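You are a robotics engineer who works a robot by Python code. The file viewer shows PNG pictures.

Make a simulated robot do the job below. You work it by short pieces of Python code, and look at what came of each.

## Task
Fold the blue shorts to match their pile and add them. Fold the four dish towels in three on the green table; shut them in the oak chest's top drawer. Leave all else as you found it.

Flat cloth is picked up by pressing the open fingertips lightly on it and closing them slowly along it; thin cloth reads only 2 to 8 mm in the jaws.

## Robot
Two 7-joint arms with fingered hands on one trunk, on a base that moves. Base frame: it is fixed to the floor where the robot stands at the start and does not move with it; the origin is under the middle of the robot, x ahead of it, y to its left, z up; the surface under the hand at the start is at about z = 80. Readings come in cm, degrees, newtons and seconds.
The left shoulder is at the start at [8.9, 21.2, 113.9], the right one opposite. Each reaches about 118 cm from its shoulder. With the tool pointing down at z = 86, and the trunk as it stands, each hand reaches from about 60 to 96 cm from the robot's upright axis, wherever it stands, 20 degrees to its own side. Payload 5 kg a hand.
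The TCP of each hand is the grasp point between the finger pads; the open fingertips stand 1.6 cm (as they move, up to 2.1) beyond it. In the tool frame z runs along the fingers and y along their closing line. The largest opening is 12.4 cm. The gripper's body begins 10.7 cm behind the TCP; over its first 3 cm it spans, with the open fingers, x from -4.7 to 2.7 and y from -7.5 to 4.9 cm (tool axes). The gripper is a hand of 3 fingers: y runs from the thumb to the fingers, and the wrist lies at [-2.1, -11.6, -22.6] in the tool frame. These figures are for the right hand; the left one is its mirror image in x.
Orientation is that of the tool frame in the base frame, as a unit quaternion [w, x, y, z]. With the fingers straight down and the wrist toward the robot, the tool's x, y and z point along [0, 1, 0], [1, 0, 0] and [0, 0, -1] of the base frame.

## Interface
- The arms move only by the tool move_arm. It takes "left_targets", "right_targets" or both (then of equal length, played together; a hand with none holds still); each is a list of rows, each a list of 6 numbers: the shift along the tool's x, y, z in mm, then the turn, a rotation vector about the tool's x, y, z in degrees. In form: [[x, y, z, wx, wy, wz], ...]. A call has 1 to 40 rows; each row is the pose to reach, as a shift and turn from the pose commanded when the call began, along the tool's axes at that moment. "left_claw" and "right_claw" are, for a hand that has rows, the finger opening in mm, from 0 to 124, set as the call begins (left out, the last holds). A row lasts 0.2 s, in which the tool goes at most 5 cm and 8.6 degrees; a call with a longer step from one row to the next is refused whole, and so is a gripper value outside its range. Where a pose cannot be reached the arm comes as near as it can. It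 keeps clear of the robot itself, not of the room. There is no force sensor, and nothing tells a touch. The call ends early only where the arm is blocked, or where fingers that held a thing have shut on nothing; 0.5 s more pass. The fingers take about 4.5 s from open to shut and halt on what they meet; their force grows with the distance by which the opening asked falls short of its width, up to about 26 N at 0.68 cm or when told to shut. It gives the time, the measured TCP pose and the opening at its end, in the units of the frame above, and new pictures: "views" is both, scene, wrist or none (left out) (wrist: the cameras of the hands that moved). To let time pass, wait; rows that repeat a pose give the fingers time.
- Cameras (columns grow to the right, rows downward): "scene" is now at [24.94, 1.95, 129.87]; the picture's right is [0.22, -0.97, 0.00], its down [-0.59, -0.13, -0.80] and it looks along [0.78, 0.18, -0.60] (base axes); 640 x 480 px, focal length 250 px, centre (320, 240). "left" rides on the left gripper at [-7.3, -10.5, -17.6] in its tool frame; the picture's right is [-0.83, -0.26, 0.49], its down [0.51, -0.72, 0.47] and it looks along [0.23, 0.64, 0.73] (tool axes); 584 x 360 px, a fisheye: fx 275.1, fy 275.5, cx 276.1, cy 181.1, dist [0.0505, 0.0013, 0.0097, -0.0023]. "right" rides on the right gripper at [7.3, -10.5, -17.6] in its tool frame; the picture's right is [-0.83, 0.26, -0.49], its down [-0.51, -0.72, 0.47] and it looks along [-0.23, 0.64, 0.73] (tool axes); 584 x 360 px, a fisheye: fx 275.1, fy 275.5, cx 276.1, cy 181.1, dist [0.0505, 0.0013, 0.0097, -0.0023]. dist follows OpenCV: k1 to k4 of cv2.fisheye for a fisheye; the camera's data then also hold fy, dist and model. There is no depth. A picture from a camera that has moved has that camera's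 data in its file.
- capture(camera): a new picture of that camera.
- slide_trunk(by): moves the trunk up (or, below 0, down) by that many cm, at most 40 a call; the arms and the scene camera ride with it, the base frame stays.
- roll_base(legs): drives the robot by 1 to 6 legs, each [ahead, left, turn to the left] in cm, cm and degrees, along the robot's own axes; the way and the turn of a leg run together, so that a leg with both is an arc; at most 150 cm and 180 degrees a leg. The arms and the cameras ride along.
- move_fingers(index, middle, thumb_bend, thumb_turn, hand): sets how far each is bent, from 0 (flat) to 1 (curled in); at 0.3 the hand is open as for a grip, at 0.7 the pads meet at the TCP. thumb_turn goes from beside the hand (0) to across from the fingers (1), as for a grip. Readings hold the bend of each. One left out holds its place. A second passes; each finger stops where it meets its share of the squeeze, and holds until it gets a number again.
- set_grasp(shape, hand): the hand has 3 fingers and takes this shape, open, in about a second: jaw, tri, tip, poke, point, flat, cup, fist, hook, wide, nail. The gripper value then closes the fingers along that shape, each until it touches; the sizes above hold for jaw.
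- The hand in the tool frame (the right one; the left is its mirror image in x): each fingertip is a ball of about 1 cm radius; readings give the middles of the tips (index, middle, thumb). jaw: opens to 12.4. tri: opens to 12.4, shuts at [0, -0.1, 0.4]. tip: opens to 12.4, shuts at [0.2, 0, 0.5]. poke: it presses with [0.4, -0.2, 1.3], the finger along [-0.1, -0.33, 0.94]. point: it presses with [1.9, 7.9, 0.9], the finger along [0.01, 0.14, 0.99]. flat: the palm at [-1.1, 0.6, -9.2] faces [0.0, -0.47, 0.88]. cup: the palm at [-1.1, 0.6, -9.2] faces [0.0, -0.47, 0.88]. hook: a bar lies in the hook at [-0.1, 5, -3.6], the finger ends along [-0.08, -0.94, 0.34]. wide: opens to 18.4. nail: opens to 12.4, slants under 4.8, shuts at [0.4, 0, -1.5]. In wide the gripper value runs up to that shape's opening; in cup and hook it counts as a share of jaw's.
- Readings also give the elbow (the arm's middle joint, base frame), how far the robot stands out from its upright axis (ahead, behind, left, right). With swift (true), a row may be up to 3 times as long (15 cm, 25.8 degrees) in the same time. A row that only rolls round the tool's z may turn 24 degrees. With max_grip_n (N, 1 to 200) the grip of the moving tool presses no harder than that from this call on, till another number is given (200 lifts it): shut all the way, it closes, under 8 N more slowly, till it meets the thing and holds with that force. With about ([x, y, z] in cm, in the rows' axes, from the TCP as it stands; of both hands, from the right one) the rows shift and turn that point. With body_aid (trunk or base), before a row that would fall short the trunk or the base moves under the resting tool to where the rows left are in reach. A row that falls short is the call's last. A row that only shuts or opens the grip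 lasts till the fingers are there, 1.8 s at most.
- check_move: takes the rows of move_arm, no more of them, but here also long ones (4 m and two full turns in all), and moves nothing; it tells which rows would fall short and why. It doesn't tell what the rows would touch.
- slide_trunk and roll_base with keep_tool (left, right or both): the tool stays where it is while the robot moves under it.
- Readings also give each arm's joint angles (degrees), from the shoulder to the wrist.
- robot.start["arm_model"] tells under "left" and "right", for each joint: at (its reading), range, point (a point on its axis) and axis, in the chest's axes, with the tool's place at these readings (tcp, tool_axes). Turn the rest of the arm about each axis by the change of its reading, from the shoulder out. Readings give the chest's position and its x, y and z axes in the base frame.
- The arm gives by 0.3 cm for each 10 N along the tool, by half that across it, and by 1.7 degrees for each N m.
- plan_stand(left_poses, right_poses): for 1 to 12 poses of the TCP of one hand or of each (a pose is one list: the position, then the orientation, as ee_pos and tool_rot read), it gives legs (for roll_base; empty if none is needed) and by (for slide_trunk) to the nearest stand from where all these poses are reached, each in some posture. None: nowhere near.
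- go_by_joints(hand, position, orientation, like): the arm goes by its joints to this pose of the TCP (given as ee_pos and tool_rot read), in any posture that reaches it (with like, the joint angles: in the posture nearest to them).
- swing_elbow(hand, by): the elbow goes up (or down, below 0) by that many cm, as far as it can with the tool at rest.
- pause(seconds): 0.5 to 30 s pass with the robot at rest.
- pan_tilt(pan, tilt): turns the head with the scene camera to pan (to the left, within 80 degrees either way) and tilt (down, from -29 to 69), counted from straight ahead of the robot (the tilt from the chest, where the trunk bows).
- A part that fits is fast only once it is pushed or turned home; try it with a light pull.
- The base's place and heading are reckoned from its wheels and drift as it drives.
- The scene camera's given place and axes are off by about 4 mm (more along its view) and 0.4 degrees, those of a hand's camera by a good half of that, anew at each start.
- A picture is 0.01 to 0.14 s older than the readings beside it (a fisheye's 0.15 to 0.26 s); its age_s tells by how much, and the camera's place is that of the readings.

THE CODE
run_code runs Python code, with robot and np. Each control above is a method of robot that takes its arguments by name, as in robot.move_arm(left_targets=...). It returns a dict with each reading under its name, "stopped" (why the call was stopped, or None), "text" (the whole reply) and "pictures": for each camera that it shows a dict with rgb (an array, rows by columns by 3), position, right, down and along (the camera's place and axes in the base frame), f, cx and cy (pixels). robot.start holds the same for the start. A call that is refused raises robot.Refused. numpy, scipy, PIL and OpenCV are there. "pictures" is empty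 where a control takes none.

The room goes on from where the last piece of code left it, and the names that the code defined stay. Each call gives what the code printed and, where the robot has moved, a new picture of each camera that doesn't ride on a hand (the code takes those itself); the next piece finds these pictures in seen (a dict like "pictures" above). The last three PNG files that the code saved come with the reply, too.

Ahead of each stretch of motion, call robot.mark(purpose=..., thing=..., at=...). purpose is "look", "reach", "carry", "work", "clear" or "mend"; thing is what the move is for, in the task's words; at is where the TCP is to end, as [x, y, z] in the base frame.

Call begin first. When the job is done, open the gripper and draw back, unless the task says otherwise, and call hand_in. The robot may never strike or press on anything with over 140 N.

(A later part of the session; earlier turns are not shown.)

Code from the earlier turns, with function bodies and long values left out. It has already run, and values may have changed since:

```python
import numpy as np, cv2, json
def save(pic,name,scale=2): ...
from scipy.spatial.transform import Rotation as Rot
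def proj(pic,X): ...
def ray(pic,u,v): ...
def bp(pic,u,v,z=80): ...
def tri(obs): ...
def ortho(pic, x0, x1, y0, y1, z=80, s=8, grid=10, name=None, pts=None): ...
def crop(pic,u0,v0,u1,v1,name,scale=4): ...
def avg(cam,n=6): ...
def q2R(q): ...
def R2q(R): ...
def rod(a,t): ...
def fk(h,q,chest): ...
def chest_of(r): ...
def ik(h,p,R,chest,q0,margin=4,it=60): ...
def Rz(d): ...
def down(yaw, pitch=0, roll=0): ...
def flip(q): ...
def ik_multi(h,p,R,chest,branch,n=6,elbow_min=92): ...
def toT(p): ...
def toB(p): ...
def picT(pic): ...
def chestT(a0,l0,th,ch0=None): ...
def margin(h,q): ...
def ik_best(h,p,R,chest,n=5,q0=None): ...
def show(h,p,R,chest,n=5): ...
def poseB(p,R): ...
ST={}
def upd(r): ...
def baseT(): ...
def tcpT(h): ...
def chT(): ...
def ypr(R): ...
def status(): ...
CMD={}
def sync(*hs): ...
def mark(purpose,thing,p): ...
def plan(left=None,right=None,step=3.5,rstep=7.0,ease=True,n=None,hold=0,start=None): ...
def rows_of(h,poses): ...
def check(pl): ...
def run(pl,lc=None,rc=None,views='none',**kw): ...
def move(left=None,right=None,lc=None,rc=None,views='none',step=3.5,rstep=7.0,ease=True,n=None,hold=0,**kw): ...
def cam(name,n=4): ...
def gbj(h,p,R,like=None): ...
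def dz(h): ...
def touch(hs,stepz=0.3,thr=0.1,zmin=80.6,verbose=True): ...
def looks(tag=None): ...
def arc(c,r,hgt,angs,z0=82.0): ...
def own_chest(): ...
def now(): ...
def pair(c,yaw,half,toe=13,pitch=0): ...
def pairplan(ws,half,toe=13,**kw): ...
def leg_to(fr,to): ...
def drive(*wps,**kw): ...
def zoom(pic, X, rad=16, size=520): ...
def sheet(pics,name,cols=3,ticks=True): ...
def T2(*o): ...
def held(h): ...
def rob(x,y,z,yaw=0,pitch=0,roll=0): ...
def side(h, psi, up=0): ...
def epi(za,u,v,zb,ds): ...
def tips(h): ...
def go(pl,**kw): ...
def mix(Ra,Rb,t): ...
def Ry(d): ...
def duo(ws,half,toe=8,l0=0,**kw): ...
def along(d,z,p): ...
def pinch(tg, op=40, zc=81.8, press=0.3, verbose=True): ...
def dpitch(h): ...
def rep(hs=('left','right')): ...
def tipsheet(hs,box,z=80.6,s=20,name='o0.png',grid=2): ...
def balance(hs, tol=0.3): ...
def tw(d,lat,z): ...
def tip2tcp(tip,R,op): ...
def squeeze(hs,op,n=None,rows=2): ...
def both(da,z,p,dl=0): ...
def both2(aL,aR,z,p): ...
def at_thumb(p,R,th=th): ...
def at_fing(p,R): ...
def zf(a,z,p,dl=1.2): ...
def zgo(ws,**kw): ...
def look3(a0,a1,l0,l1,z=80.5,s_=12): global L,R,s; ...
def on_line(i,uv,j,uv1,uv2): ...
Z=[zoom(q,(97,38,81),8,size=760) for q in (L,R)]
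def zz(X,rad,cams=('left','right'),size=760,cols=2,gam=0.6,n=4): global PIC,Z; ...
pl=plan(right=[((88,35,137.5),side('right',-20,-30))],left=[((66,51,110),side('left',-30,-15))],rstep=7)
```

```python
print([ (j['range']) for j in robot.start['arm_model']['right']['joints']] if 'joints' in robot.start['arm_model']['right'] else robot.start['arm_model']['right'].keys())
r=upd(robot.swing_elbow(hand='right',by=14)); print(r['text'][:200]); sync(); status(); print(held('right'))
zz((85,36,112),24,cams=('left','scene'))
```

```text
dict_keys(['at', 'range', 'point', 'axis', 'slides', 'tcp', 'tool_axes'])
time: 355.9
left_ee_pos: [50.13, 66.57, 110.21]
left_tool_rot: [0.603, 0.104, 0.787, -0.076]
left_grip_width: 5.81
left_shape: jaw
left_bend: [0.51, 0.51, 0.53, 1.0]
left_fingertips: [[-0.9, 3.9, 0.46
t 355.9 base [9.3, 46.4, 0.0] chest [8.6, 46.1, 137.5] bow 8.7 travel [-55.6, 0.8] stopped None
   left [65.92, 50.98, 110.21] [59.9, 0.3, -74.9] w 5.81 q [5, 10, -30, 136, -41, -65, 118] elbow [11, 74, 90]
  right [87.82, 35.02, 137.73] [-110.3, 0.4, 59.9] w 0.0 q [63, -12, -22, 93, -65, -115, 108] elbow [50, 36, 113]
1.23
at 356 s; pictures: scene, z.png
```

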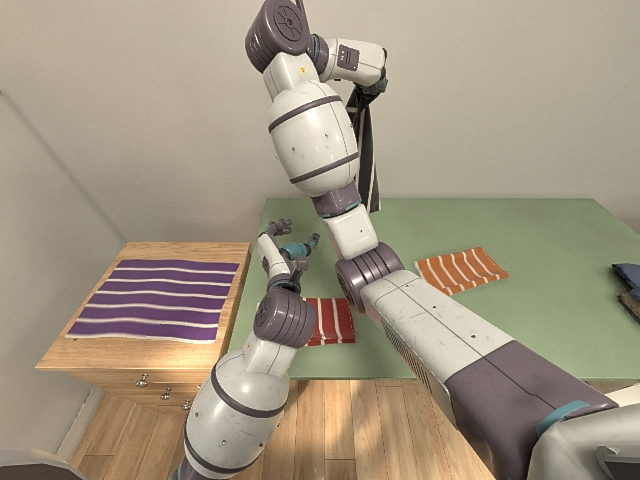

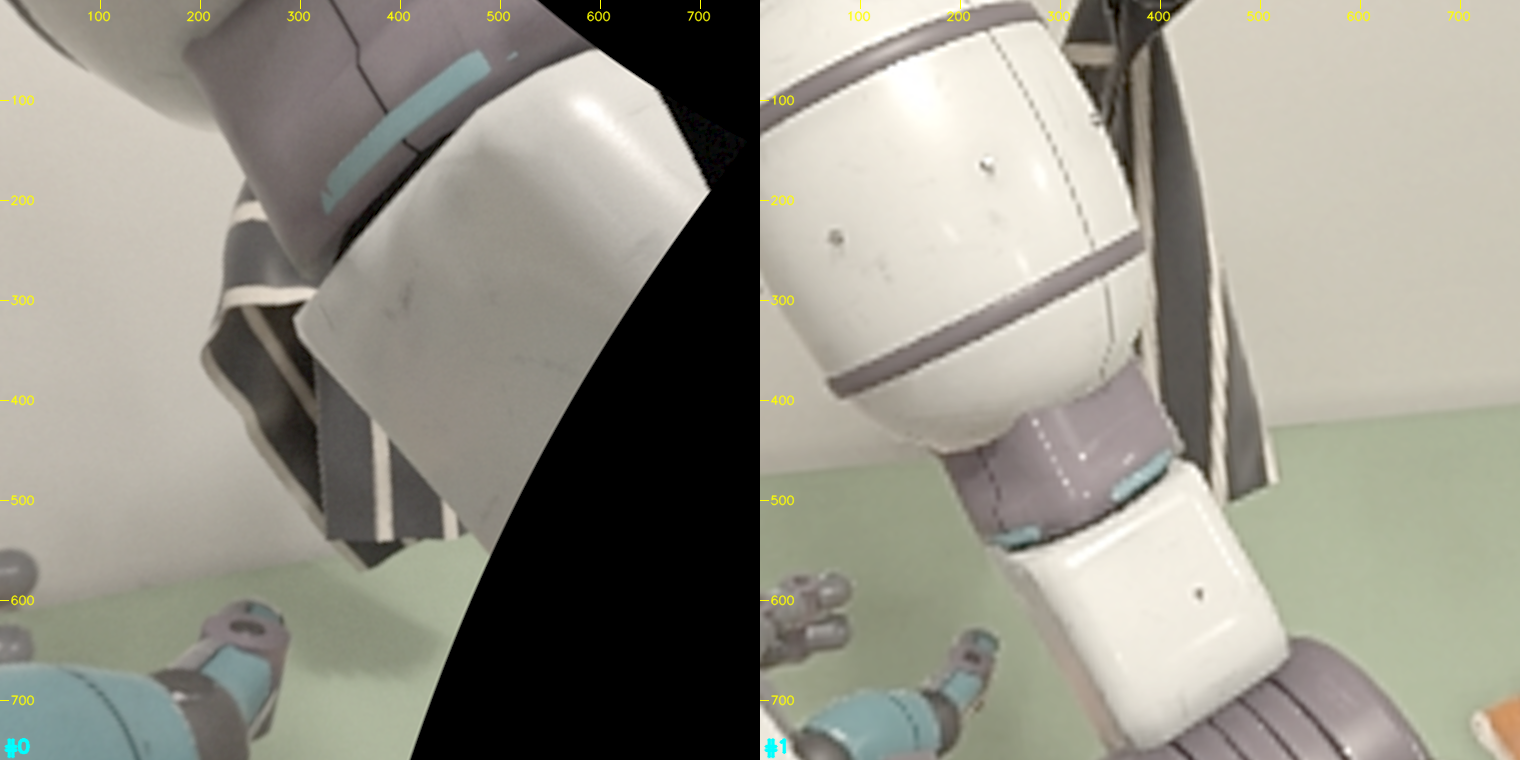

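```python
print(r['text'][-400:])
print(robot.start['arm_model']['right']['range'])
p=np.array(Z[0]['position']); d=ray(Z[0],203,355); print(p,d)
for t in range(30,56,3): X=p+d*t; print(t,np.round(X,1),round(np.linalg.norm(X-tcpT('right')[0]),1))
save(PIC['left'],'L.png',2); save(cam('right'),'R.png',2)
```

```text
-64.7, -115.2, 108.5]
right_elbow: [38.92, 48.31, 112.71]
right hand out of reach, approached as far as the arm can: row 1
trunk travel left (down, up): [-55.6, 0.8]
robot x, y, heading: [-3.26, 47.22, 15.3]
stands out: [80.0, 26.0, 36.0, 29.0]
chest position: [-3.9, 46.75, 137.53]
chest axes: [[0.9529, 0.2623, -0.1521], [-0.2654, 0.9641, 0.0], [0.1466, 0.0404, 0.9884]]
head pan, tilt: [0.0, 45.9]
[[-66.0, 170.0], [-23.0, 147.0], [-147.0, 147.0], [2.0, 144.0], [-164.0, 164.0], [-115.0, 115.0], [-172.0, 172.0]]
[ 47.57523692  49.37619702 121.78      ] [ 0.97844669 -0.07010306 -0.19423604]
30 [ 76.9  47.3 116. ] 27.3
33 [ 79.9  47.1 115.4] 26.6
36 [ 82.8  46.9 114.8] 26.3
39 [ 85.7  46.6 114.2] 26.3
42 [ 88.7  46.4 113.6] 26.7
45 [ 91.6  46.2 113. ] 27.4
48 [ 94.5  46.  112.5] 28.4
51 [ 97.5  45.8 111.9] 29.6
54 [100.4  45.6 111.3] 31.1
at 356 s; pictures: L.png, R.png
```

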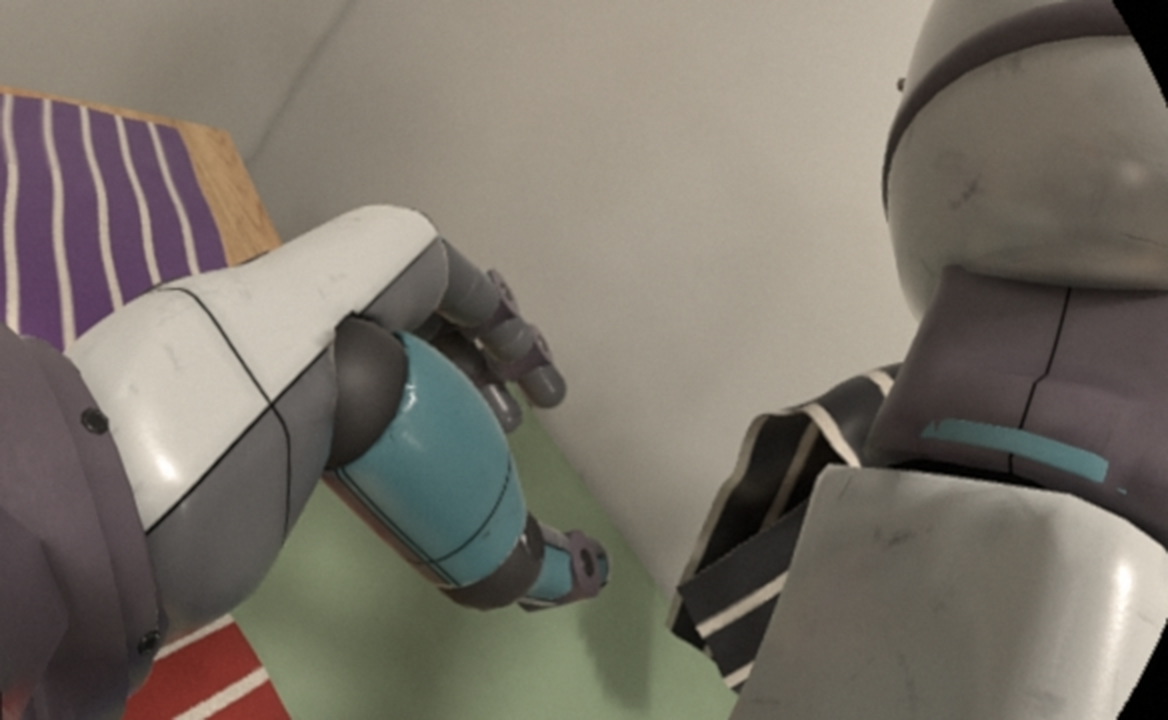

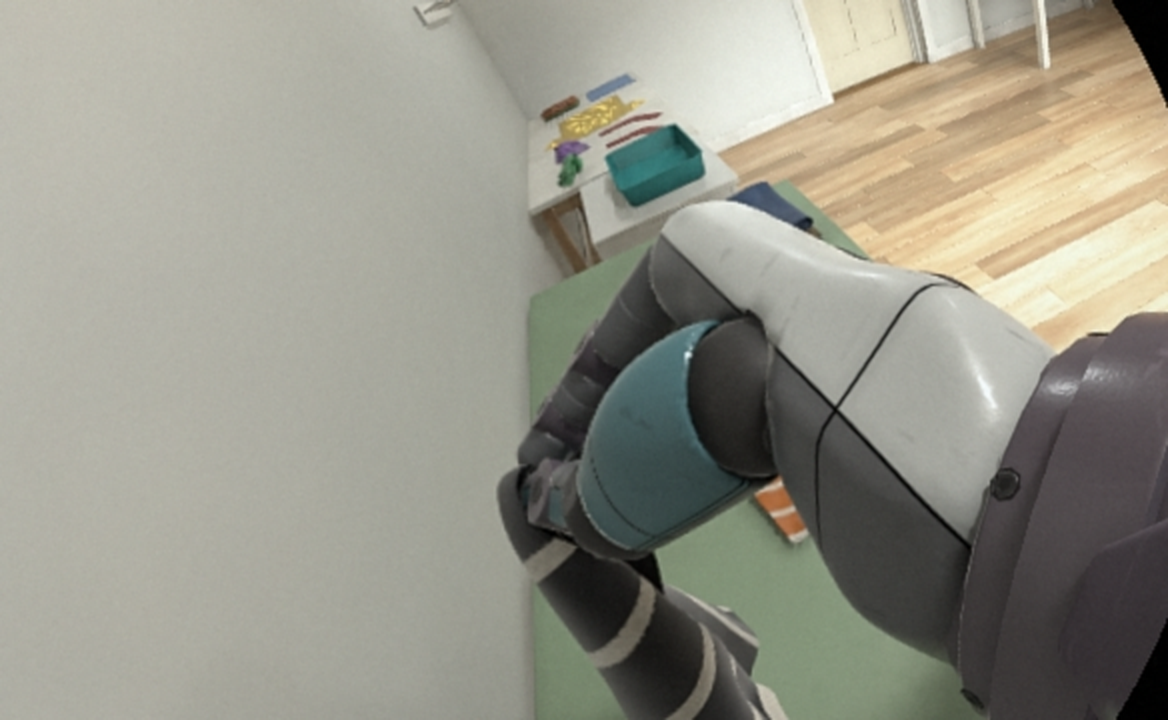

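```python
print(go(plan(right=[((86,34,137.5),side('right',45,-27))],rstep=6))); print(held('right')); status()
zz((84,38,112),22,cams=('left','scene'))
```

```text
True
1.18
t 359.4 base [9.3, 46.4, 0.0] chest [8.6, 46.1, 137.6] bow 8.7 travel [-55.6, 0.8] stopped None
   left [65.92, 50.97, 110.19] [59.9, 0.3, -74.9] w 5.81 q [5, 10, -30, 136, -41, -65, 118] elbow [11, 74, 90]
  right [85.96, 33.95, 137.39] [-45.0, -0.2, 63.1] w 0.0 q [54, 16, -14, 119, 13, -91, 91] elbow [46, 13, 107]
at 360 s; pictures: scene, z.png
```

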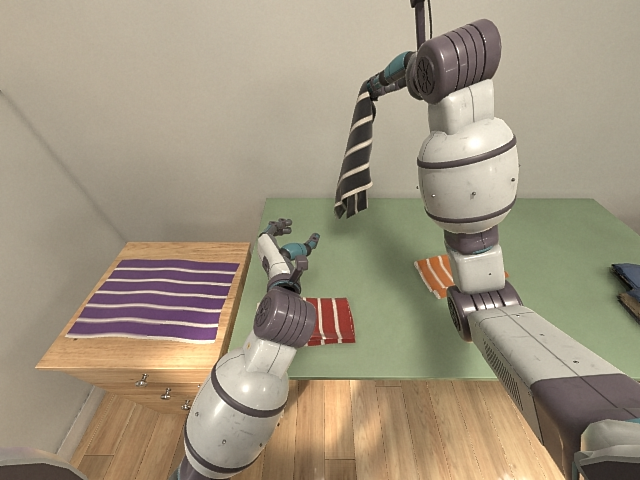

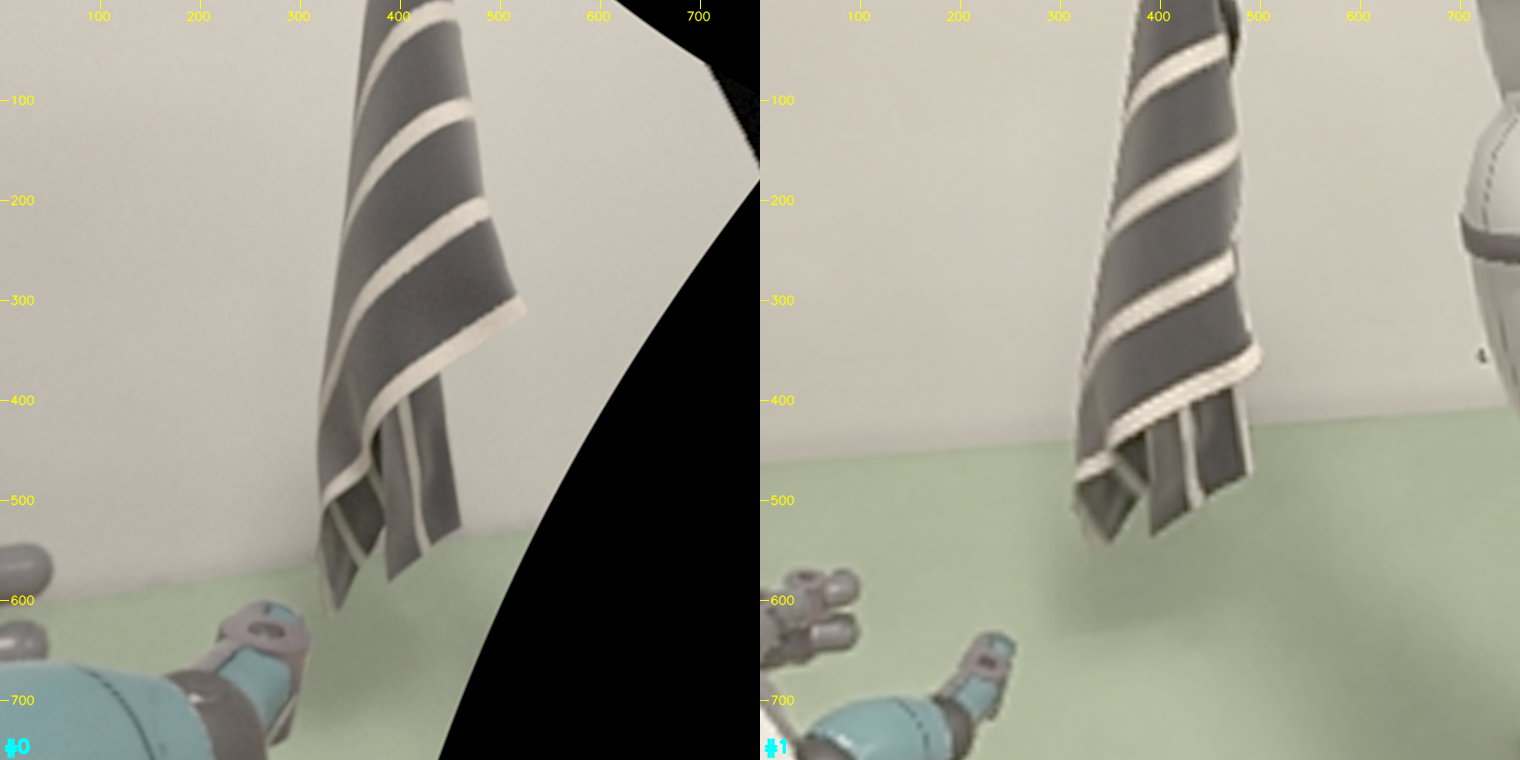

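```python
T2((0,527,312),(1,503,360)); T2((0,484,196),(1,472,250)); T2((0,470,100),(1,478,140)); T2((0,366,442),(1,350,443)); T2((0,325,510),(1,318,482)); T2((0,388,582),(1,392,538))
print([np.round(q['position'],1) for q in Z])
zz((80,35,112),12,cams=('left','scene'))
```

```text
[ 78.1  32.2 116.6] [[-1.8, -1.1], [1.6, 1.2]]
[ 80.1  33.7 122.3] [[-0.3, -0.1], [0.3, 0.2]]
[ 82.9  33.2 127.1] [[2.4, 1.0], [-2.5, -1.1]]
[ 81.4  39.9 109.4] [[-4.1, -2.0], [3.8, 2.2]]
[ 84.8  41.5 104.1] [[-4.1, -1.9], [3.9, 2.2]]
[87.1 36.6 97.1] [[-2.4, -1.9], [2.3, 2.2]]
[array([ 47.6,  49.4, 121.8]), array([ 21.5,  46.1, 154.1])]
at 361 s; pictures: z.png
```

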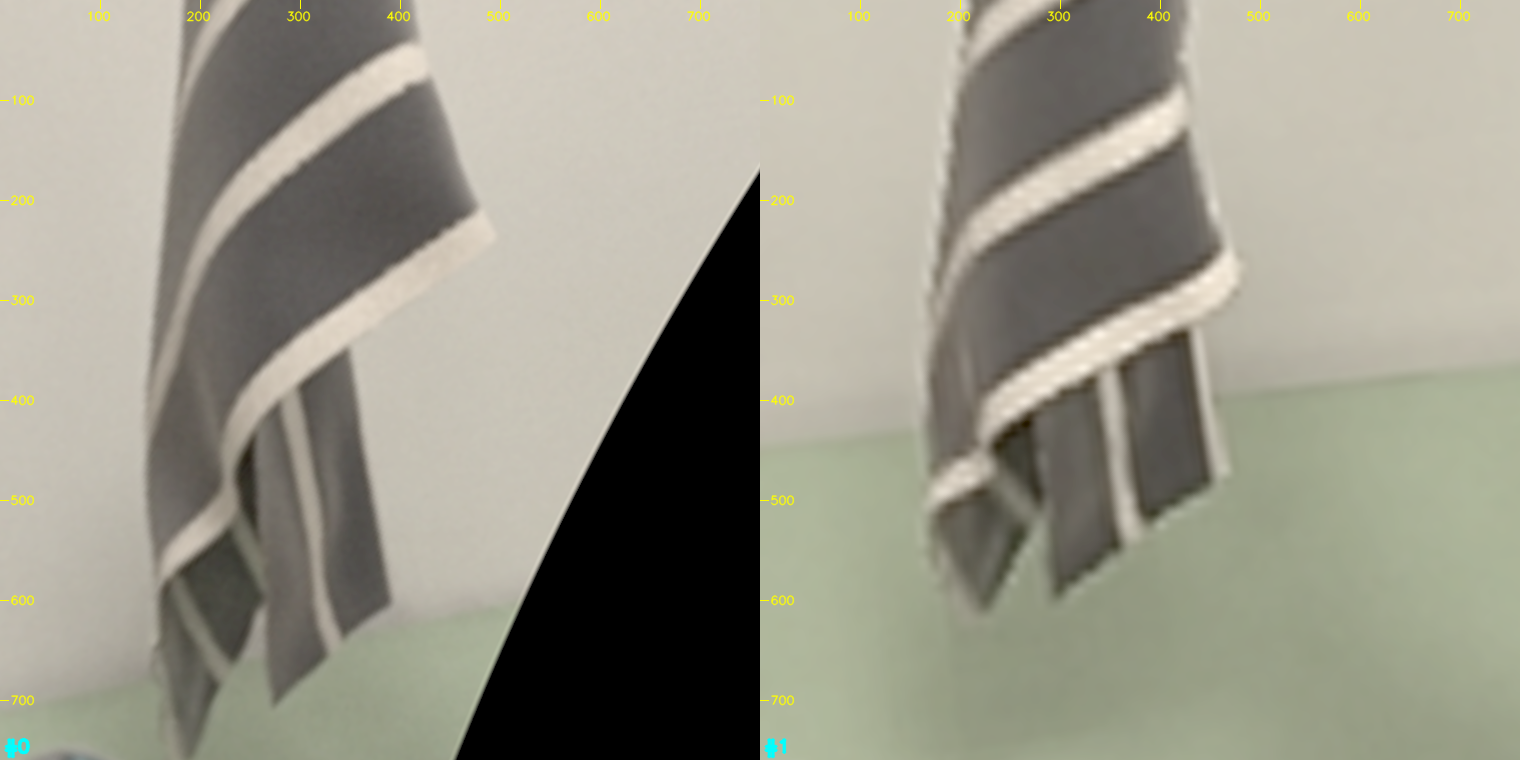

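```python
zz([(84,36,115),(84,36,115),(85,35,128)],28,cams=('left','scene','right'),size=900,cols=2,n=6)
Z[2]=zoom(PIC['right'],(85,35,130),12,size=900); Z.append(zoom(PIC['scene'],(84,35,126),14,size=900))
for q in Z[2:]: q['rgb']=np.clip((q['rgb']/255.)**0.6*255,0,255).astype(np.uint8)
sheet(Z,'z.png',2)
```

```text
at 361 s; pictures: z.png
```

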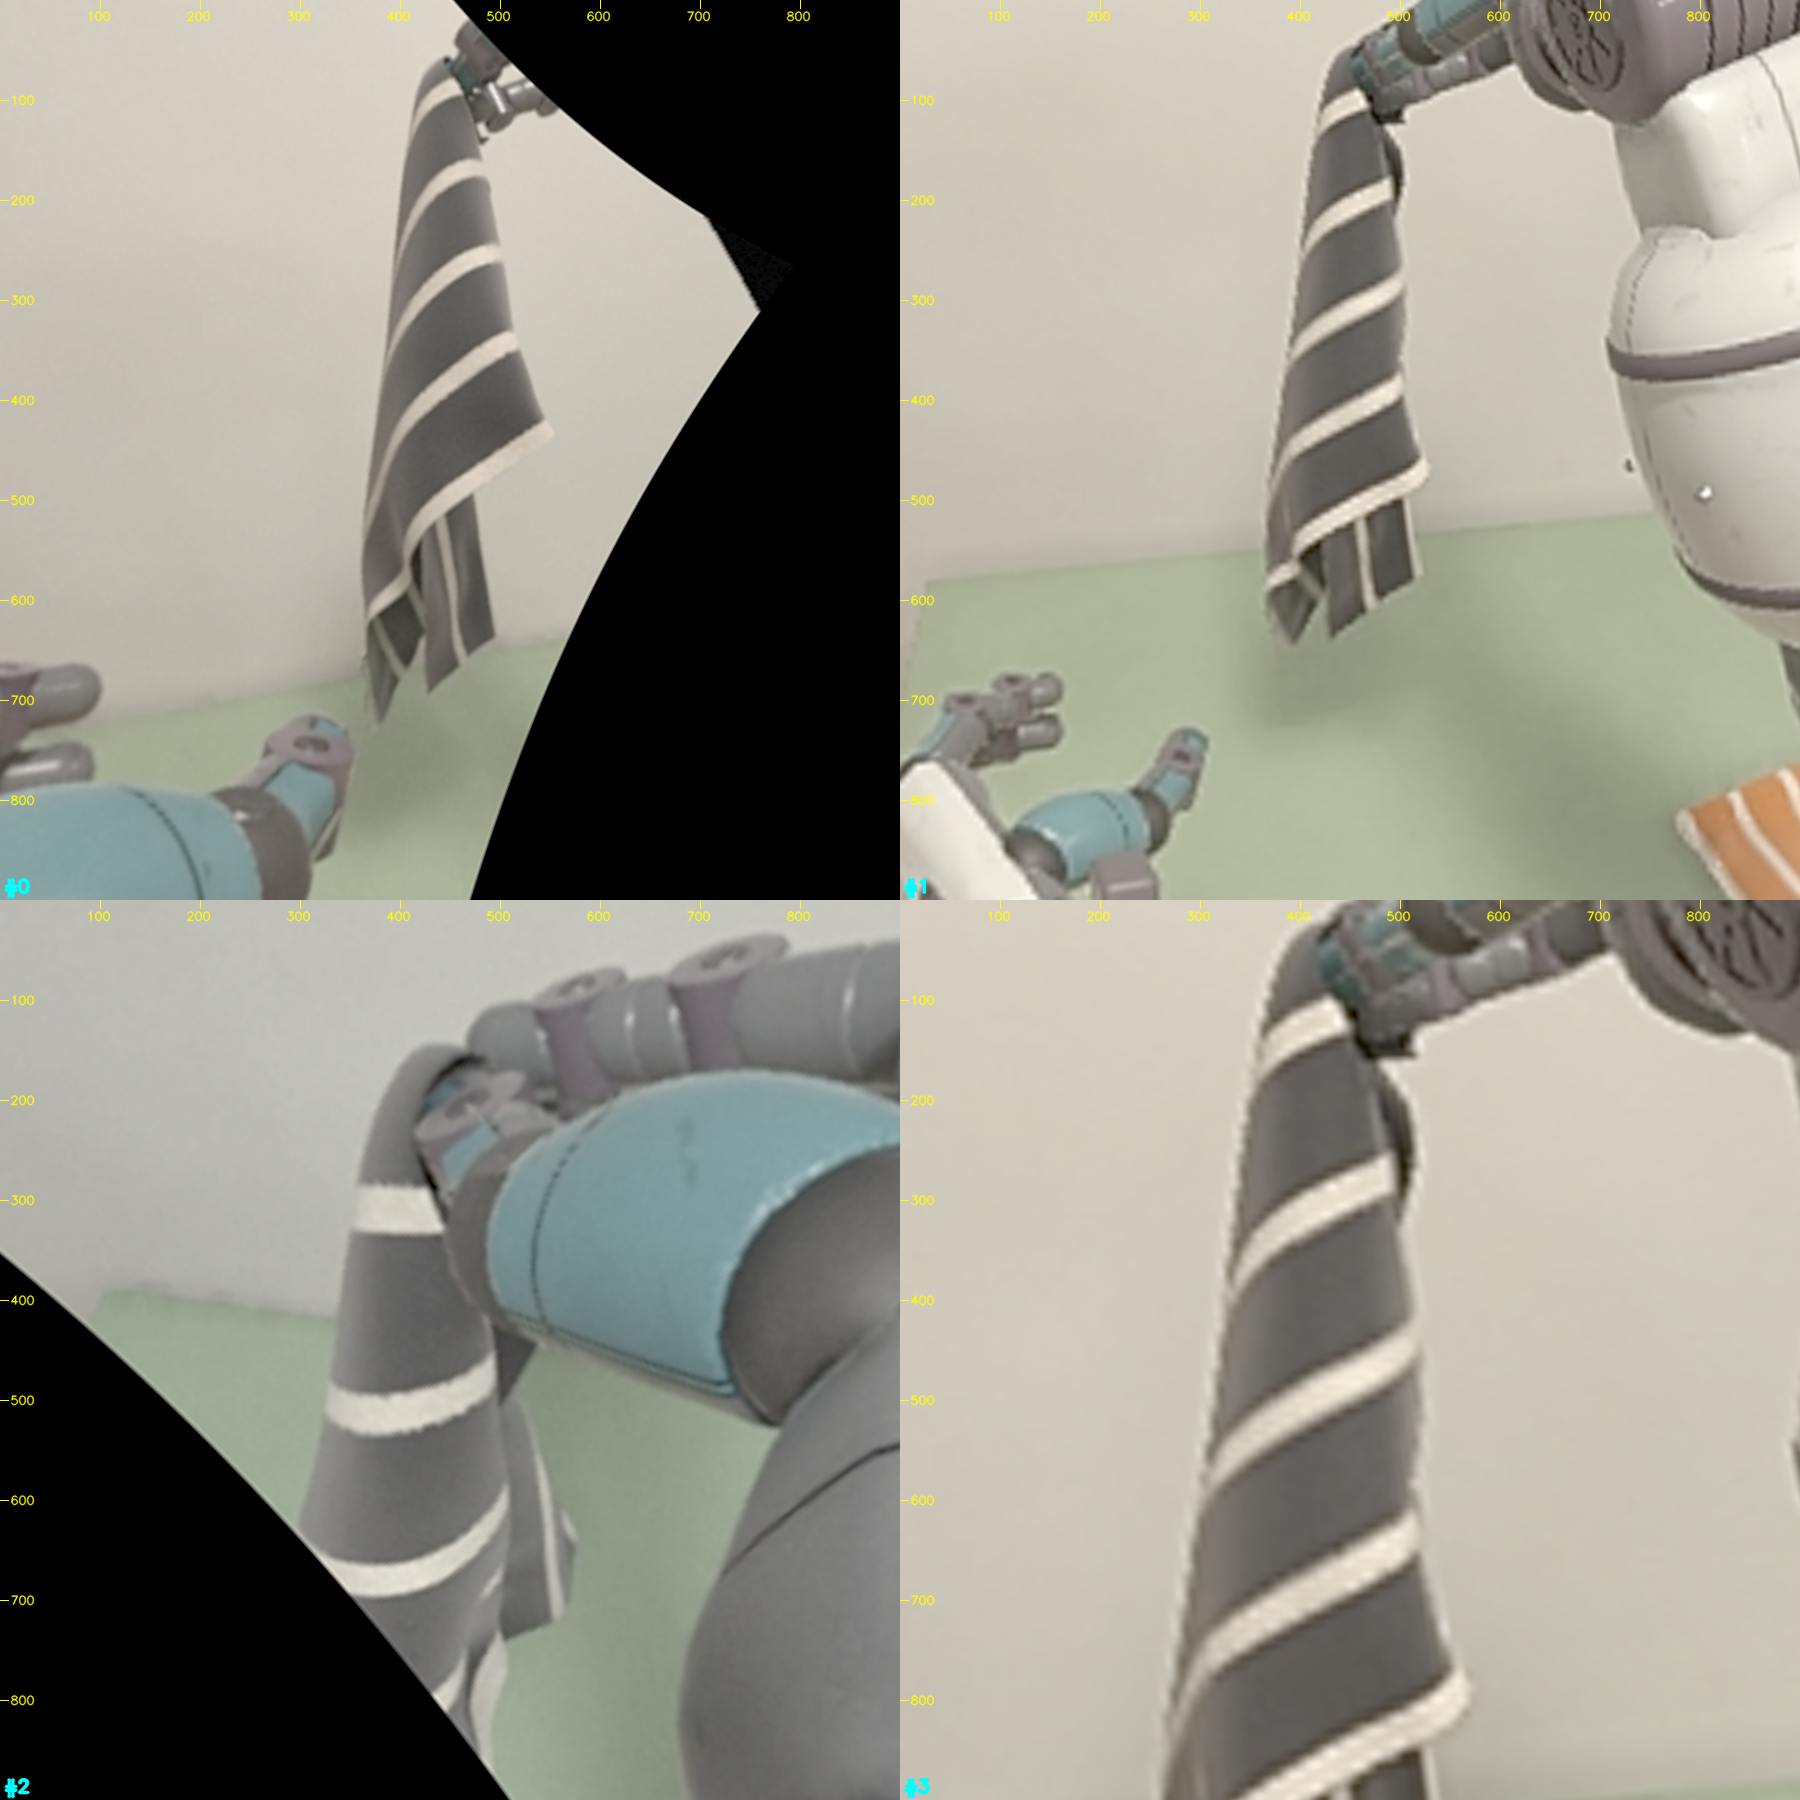

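```python
zz((88,38,97),10,cams=('left','scene'),size=800,n=10,gam=0.55)
```

```text
at 361 s; pictures: z.png
```

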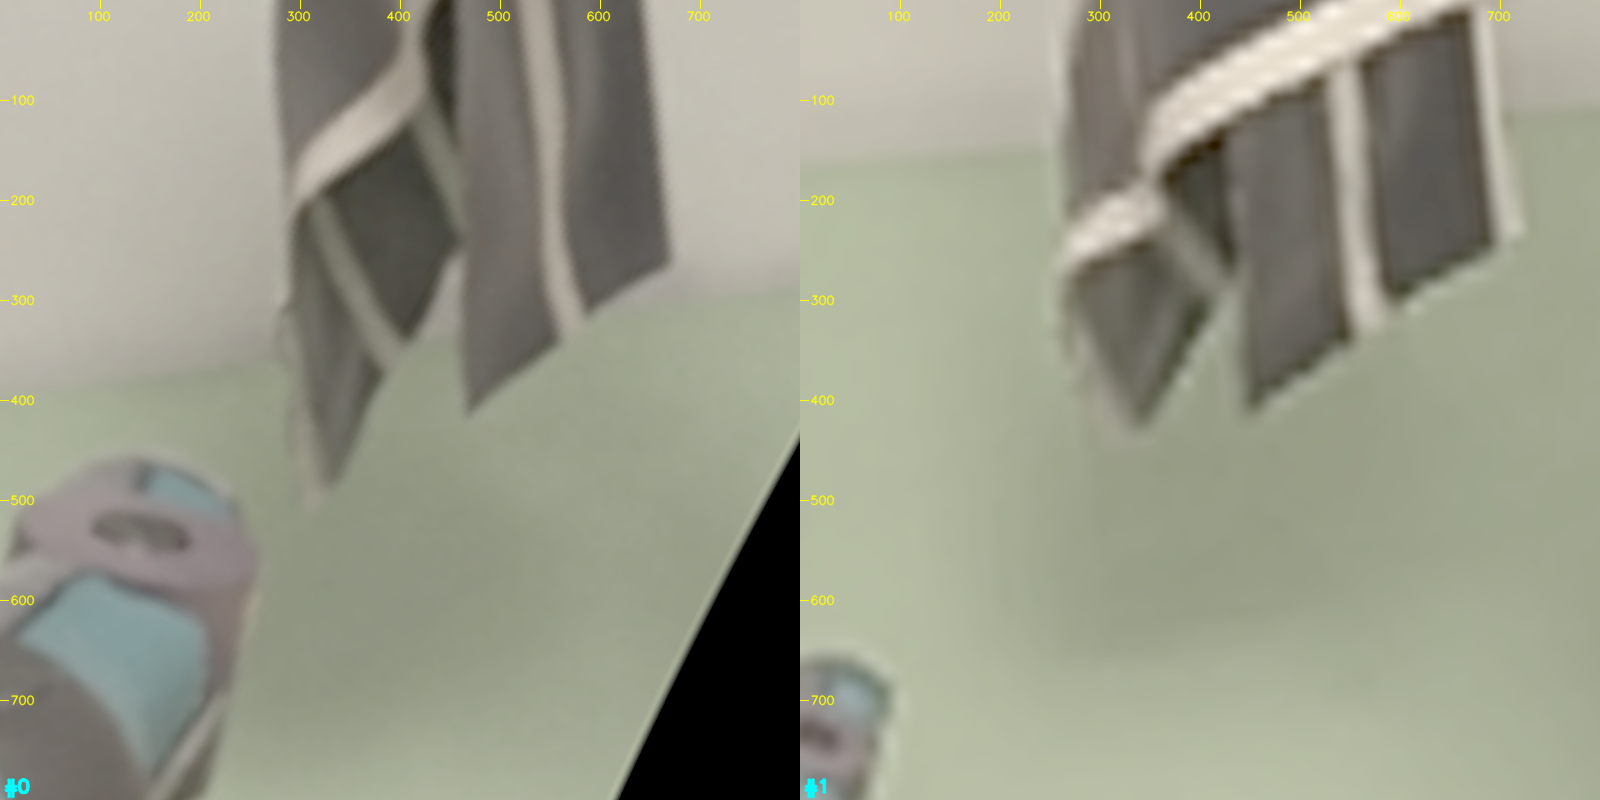

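```python
print('C'); T2((0,313,515),(1,322,450))
print('5th stripe end'); T2((0,395,358),(1,420,288))
print('white edge kink'); T2((0,283,330),(1,265,350))
print('D'); T2((0,469,415),(1,449,415)); T2((0,573,330),(1,568,332)); T2((0,672,263),(1,700,245))
```

```text
C
[93.8 39.2 90.2] [[-7.7, -5.3], [7.7, 6.3]]
5th stripe end
[95.9 36.2 93.9] [[-9.5, -6.3], [9.6, 7.6]]
white edge kink
[ 85.9  41.4 100.6] [[-3.1, -1.5], [2.9, 1.7]]
D
[86.7 36.8 97.2] [[-7.0, -5.6], [6.4, 6.2]]
[88.1 33.6 98.4] [[-6.9, -5.7], [6.4, 6.5]]
[91.3 29.6 98.3] [[-7.7, -6.7], [7.4, 7.9]]
at 361 s; pictures: none, as the robot has not moved
```

```python
Rl=side('left',-35,-5); G=np.array([93.3,38.8,105.2])
mark('reach','black dish towel',G)
pl=plan(right=[((86,34,149.5),side('right',45,-27))],left=[(G-Rl[:,2]*11+[0,0,-1],Rl)],step=2.5)
print(go(pl,lc=52)); print(held('right')); status()
zz((91,39,106),10,cams=('left','scene'),size=800,n=8,gam=0.55)
```

```text
True
1.18
t 363.5 base [9.3, 46.4, 0.0] chest [8.6, 46.1, 137.5] bow 8.7 travel [-55.6, 0.8] stopped None
   left [84.35, 45.03, 105.12] [55.1, -0.2, -84.8] w 5.22 q [24, 12, -36, 106, -44, -48, 144] elbow [26, 75, 92]
  right [85.99, 33.94, 149.31] [-45.0, -0.3, 63.2] w 0.0 q [68, 14, -13, 114, 16, -100, 90] elbow [53, 15, 116]
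at 364 s; pictures: scene, z.png
```

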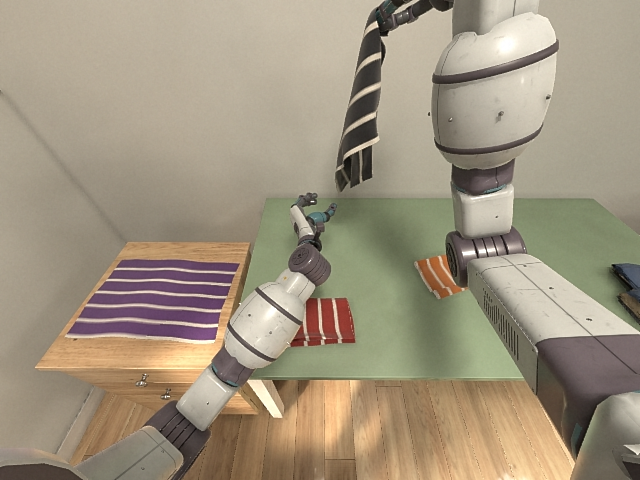

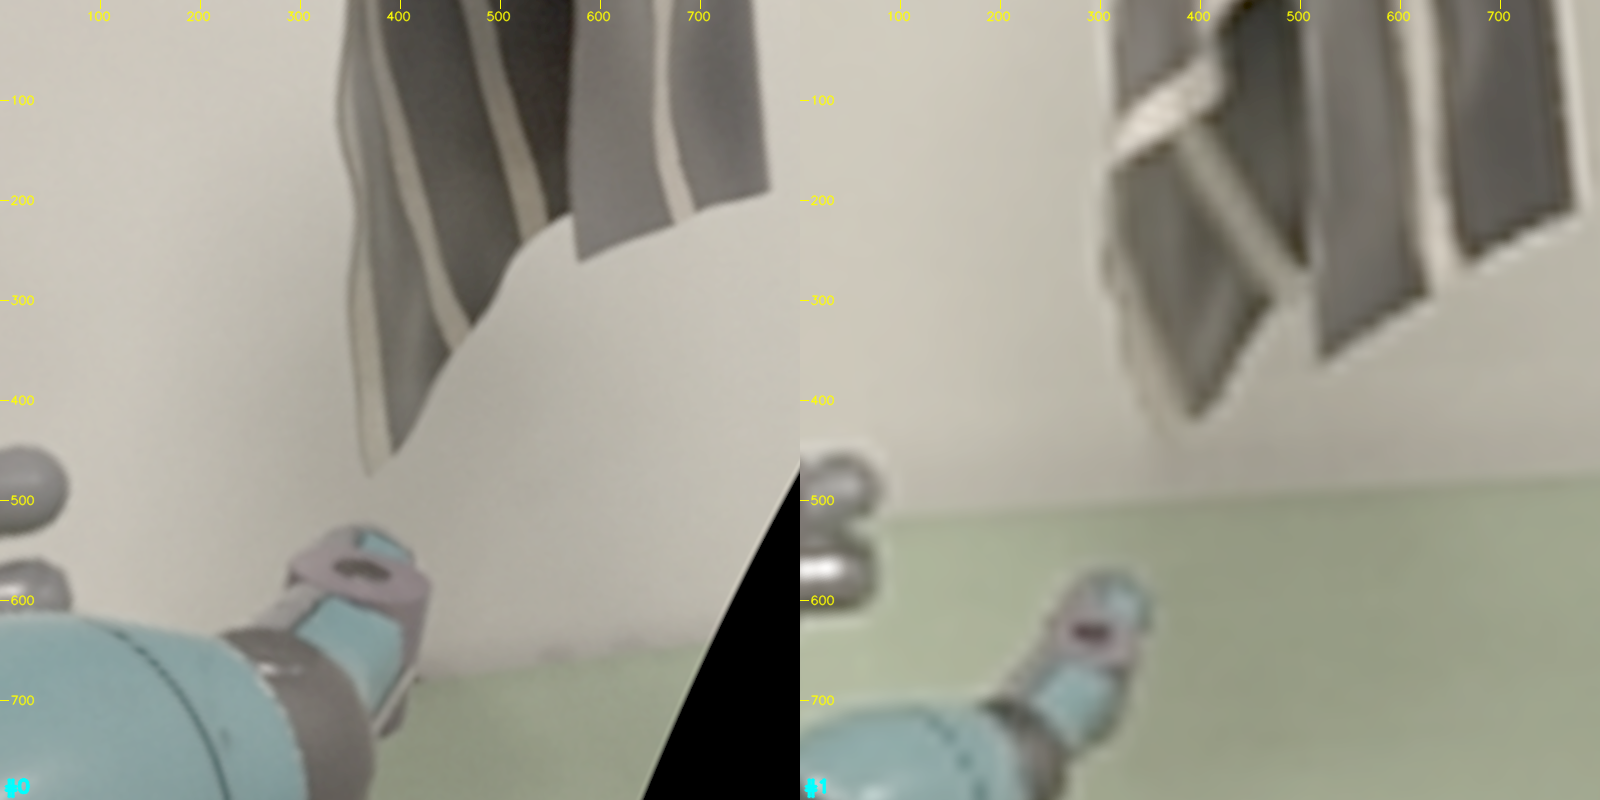

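```python
print('C'); T2((0,369,478),(1,372,445)); T2((0,462,338),(1,490,290)); print('D'); T2((0,580,263),(1,522,365))
print('thumb check'); T2((0,358,560),(1,300,595)); print(tips('left'))
for uv in [(358,390),(349,310),(355,210),(338,115)]:
    print(uv,np.round(on_line(0,uv,1,(372,445),(305,270)),1))
```

```text
C
[ 92.7  39.5 103.4] [[-2.7, -1.2], [2.8, 1.4]]
[ 94.9  36.2 106.6] [[-2.2, -1.0], [2.4, 1.3]]
D
[ 86.   36.6 110.2] [[-3.5, -2.0], [2.9, 2.0]]
thumb check
[ 84.5  41.8 105. ] [[-11.6, -5.8], [9.1, 5.4]]
[[ 86.86151481  47.66852396 105.91313094]
 [ 86.66611194  47.69866466 103.42920074]
 [ 82.57575234  41.81590495 105.15564117]]
(358, 390) [ 90.5  40.2 106.5]
(349, 310) [ 89.   40.7 108.8]
(355, 210) [ 86.3  41.2 111.3]
(338, 115) [ 85.6  41.6 113.2]
at 364 s; pictures: none, as the robot has not moved
```

```python
G=np.array([92.5,38.6,106.7])
print(go(plan(left=[(G,Rl)],step=2.2))); print(tips('left'))
zz((92,39,106),8,cams=('left','scene'),size=800,n=6,gam=0.55)
```

```text
True
[[ 94.99070025  41.24698385 107.49823606]
 [ 94.79680887  41.28019114 105.01422652]
 [ 90.71319141  35.38969899 106.73023076]]
at 367 s; pictures: scene, z.png
```

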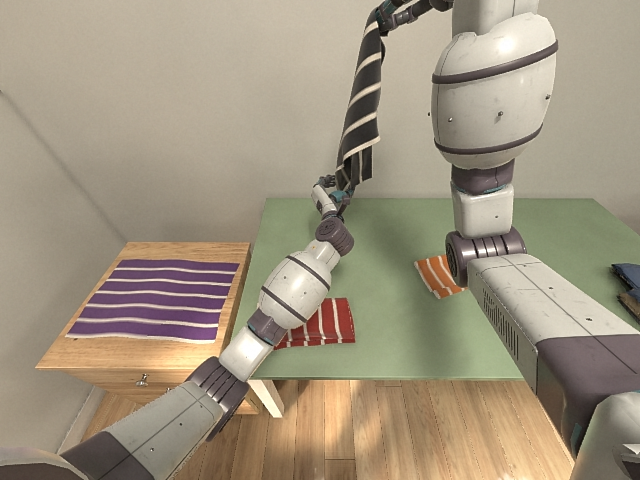

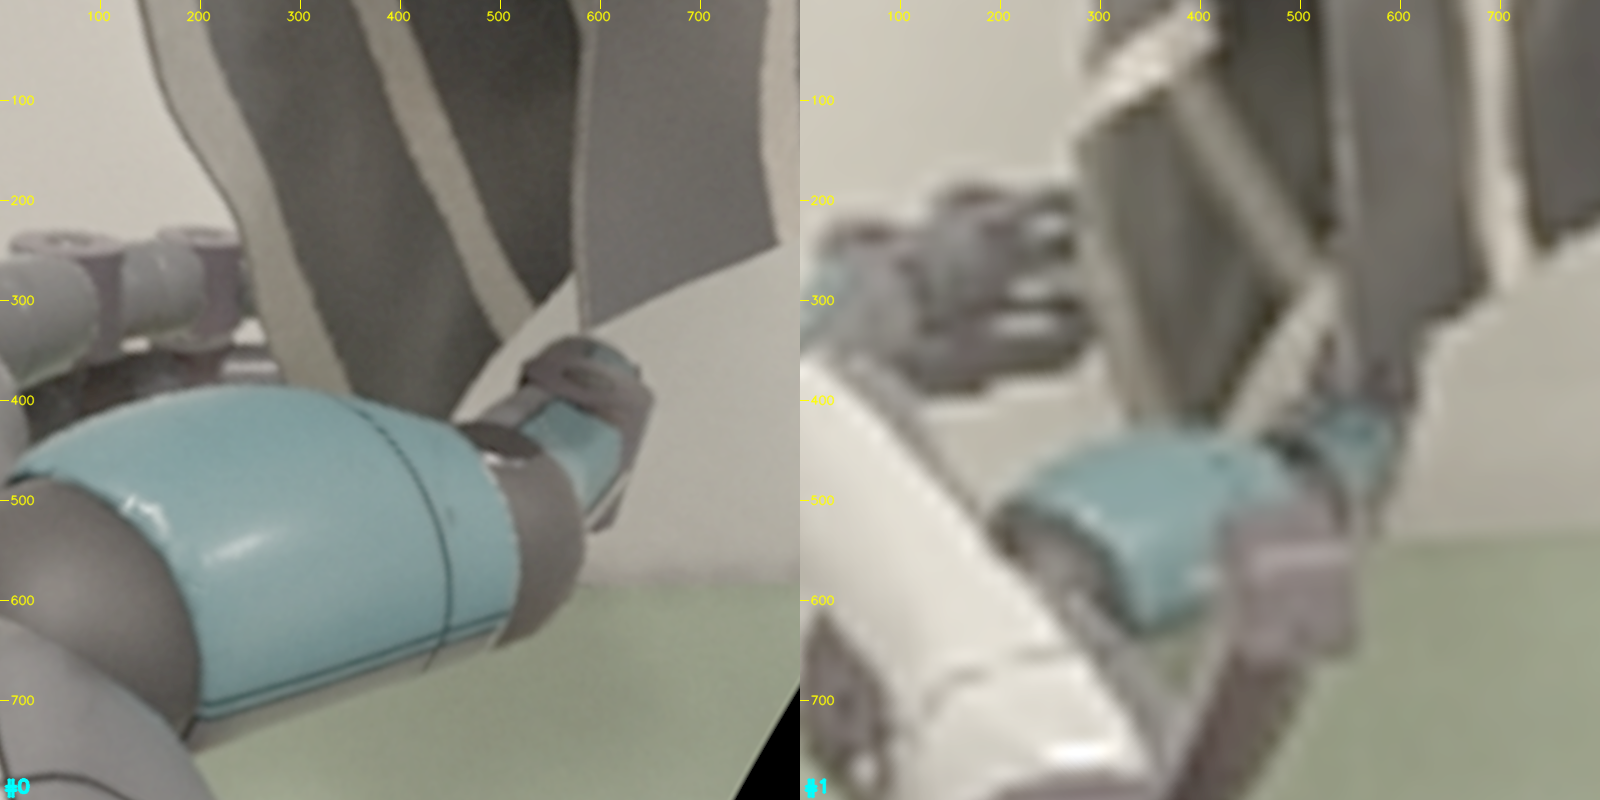

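```python
squeeze(('left',),0,200); print(held('left'),ST['left_grip_width']); 
zz((92,39,106),8,cams=('left','scene'),size=800,n=6,gam=0.55)
```

```text
1.61 0.0
at 370 s; pictures: scene, z.png
```

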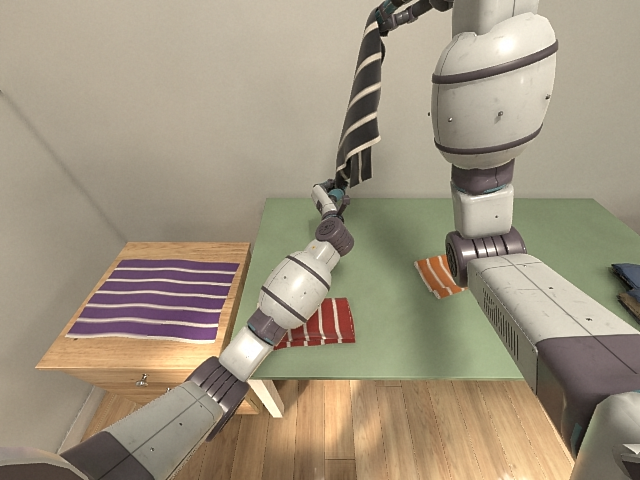

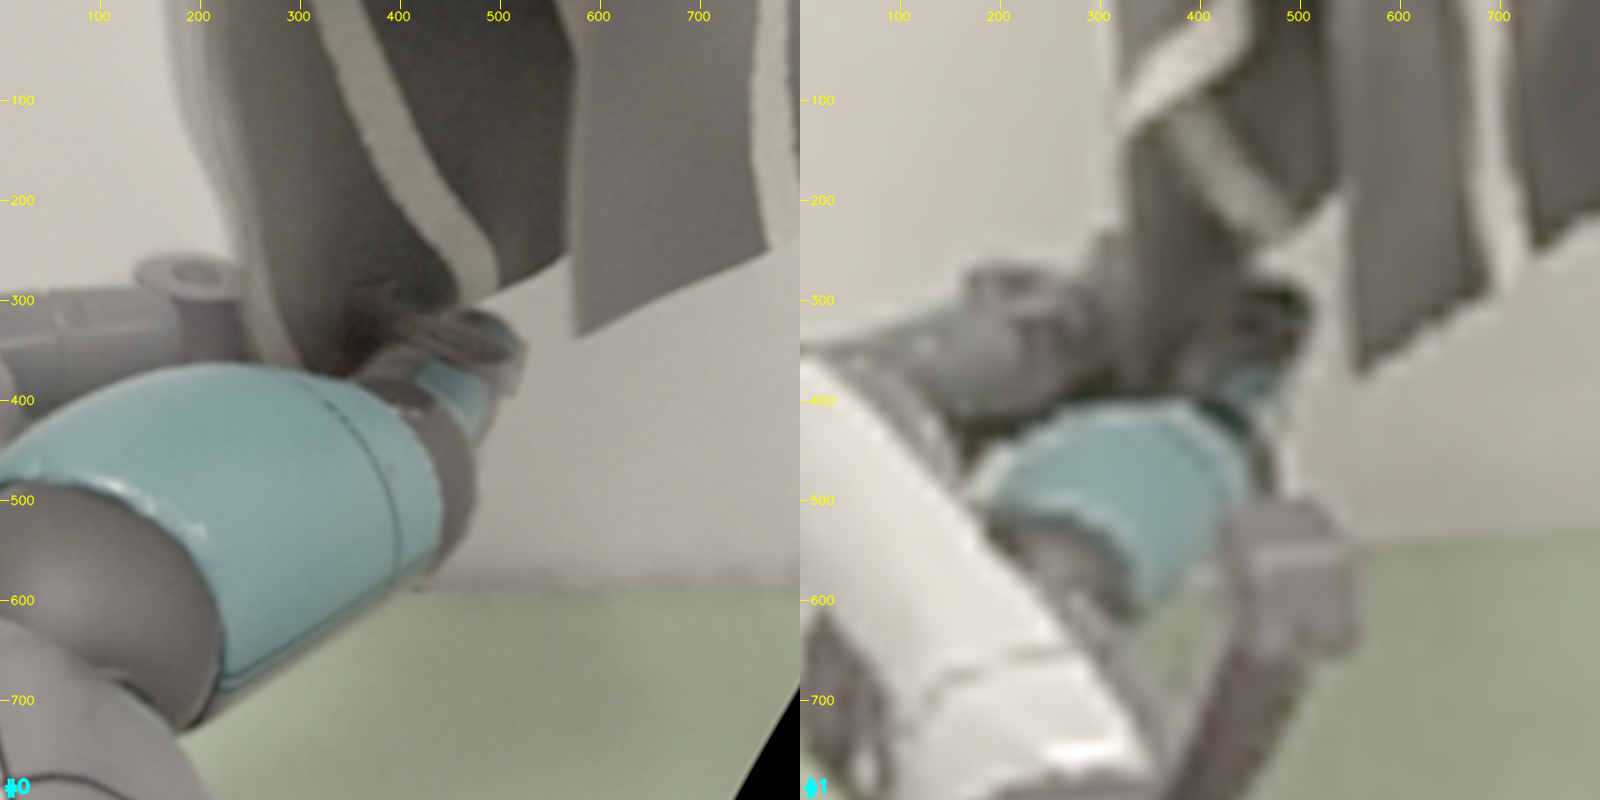

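```python
mark('carry','black dish towel',(86,52,138))
pl=plan(left=[((90,50,116),mix(Rl,down(-55,70),0.5)),((87,54,128),down(-55,70)),((86,52,138),down(-55,70))],
        right=[((86,24,141),side('right',50,-22)),((85,20,125),side('right',55,-18)),((85,30,110),side('right',55,-15))],step=3.0)
print([round(np.linalg.norm(a[0]-b[0]),1) for a,b in zip(pl['left'],pl['right'])])
print(go(pl)); print(held('left'),held('right')); status()
zz((86,42,118),28,cams=('left','scene','right'),size=800)
```

```text
[np.float64(43.0), np.float64(42.1), np.float64(40.9), np.float64(39.8), np.float64(38.9), np.float64(38.0), np.float64(37.1), np.float64(36.2), np.float64(35.2), np.float64(34.4), np.float64(33.9), np.float64(33.6), np.float64(33.6), np.float64(33.9), np.float64(34.2), np.float64(34.4), np.float64(34.3), np.float64(34.3), np.float64(34.4), np.float64(34.8), np.float64(35.3), np.float64(35.6)]
True
1.08 1.18
t 374.7 base [9.3, 46.4, 0.0] chest [8.5, 46.1, 137.6] bow 8.7 travel [-55.6, 0.8] stopped None
   left [86.09, 52.02, 137.94] [-54.5, 70.0, -0.3] w 0.0 q [54, 34, -26, 102, -76, 25, 140] elbow [41, 93, 111]
  right [85.02, 30.03, 109.85] [-35.0, -0.2, 75.2] w 0.0 q [21, 12, -1, 112, 29, -46, 69] elbow [24, 15, 92]
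at 375 s; pictures: scene, z.png
```

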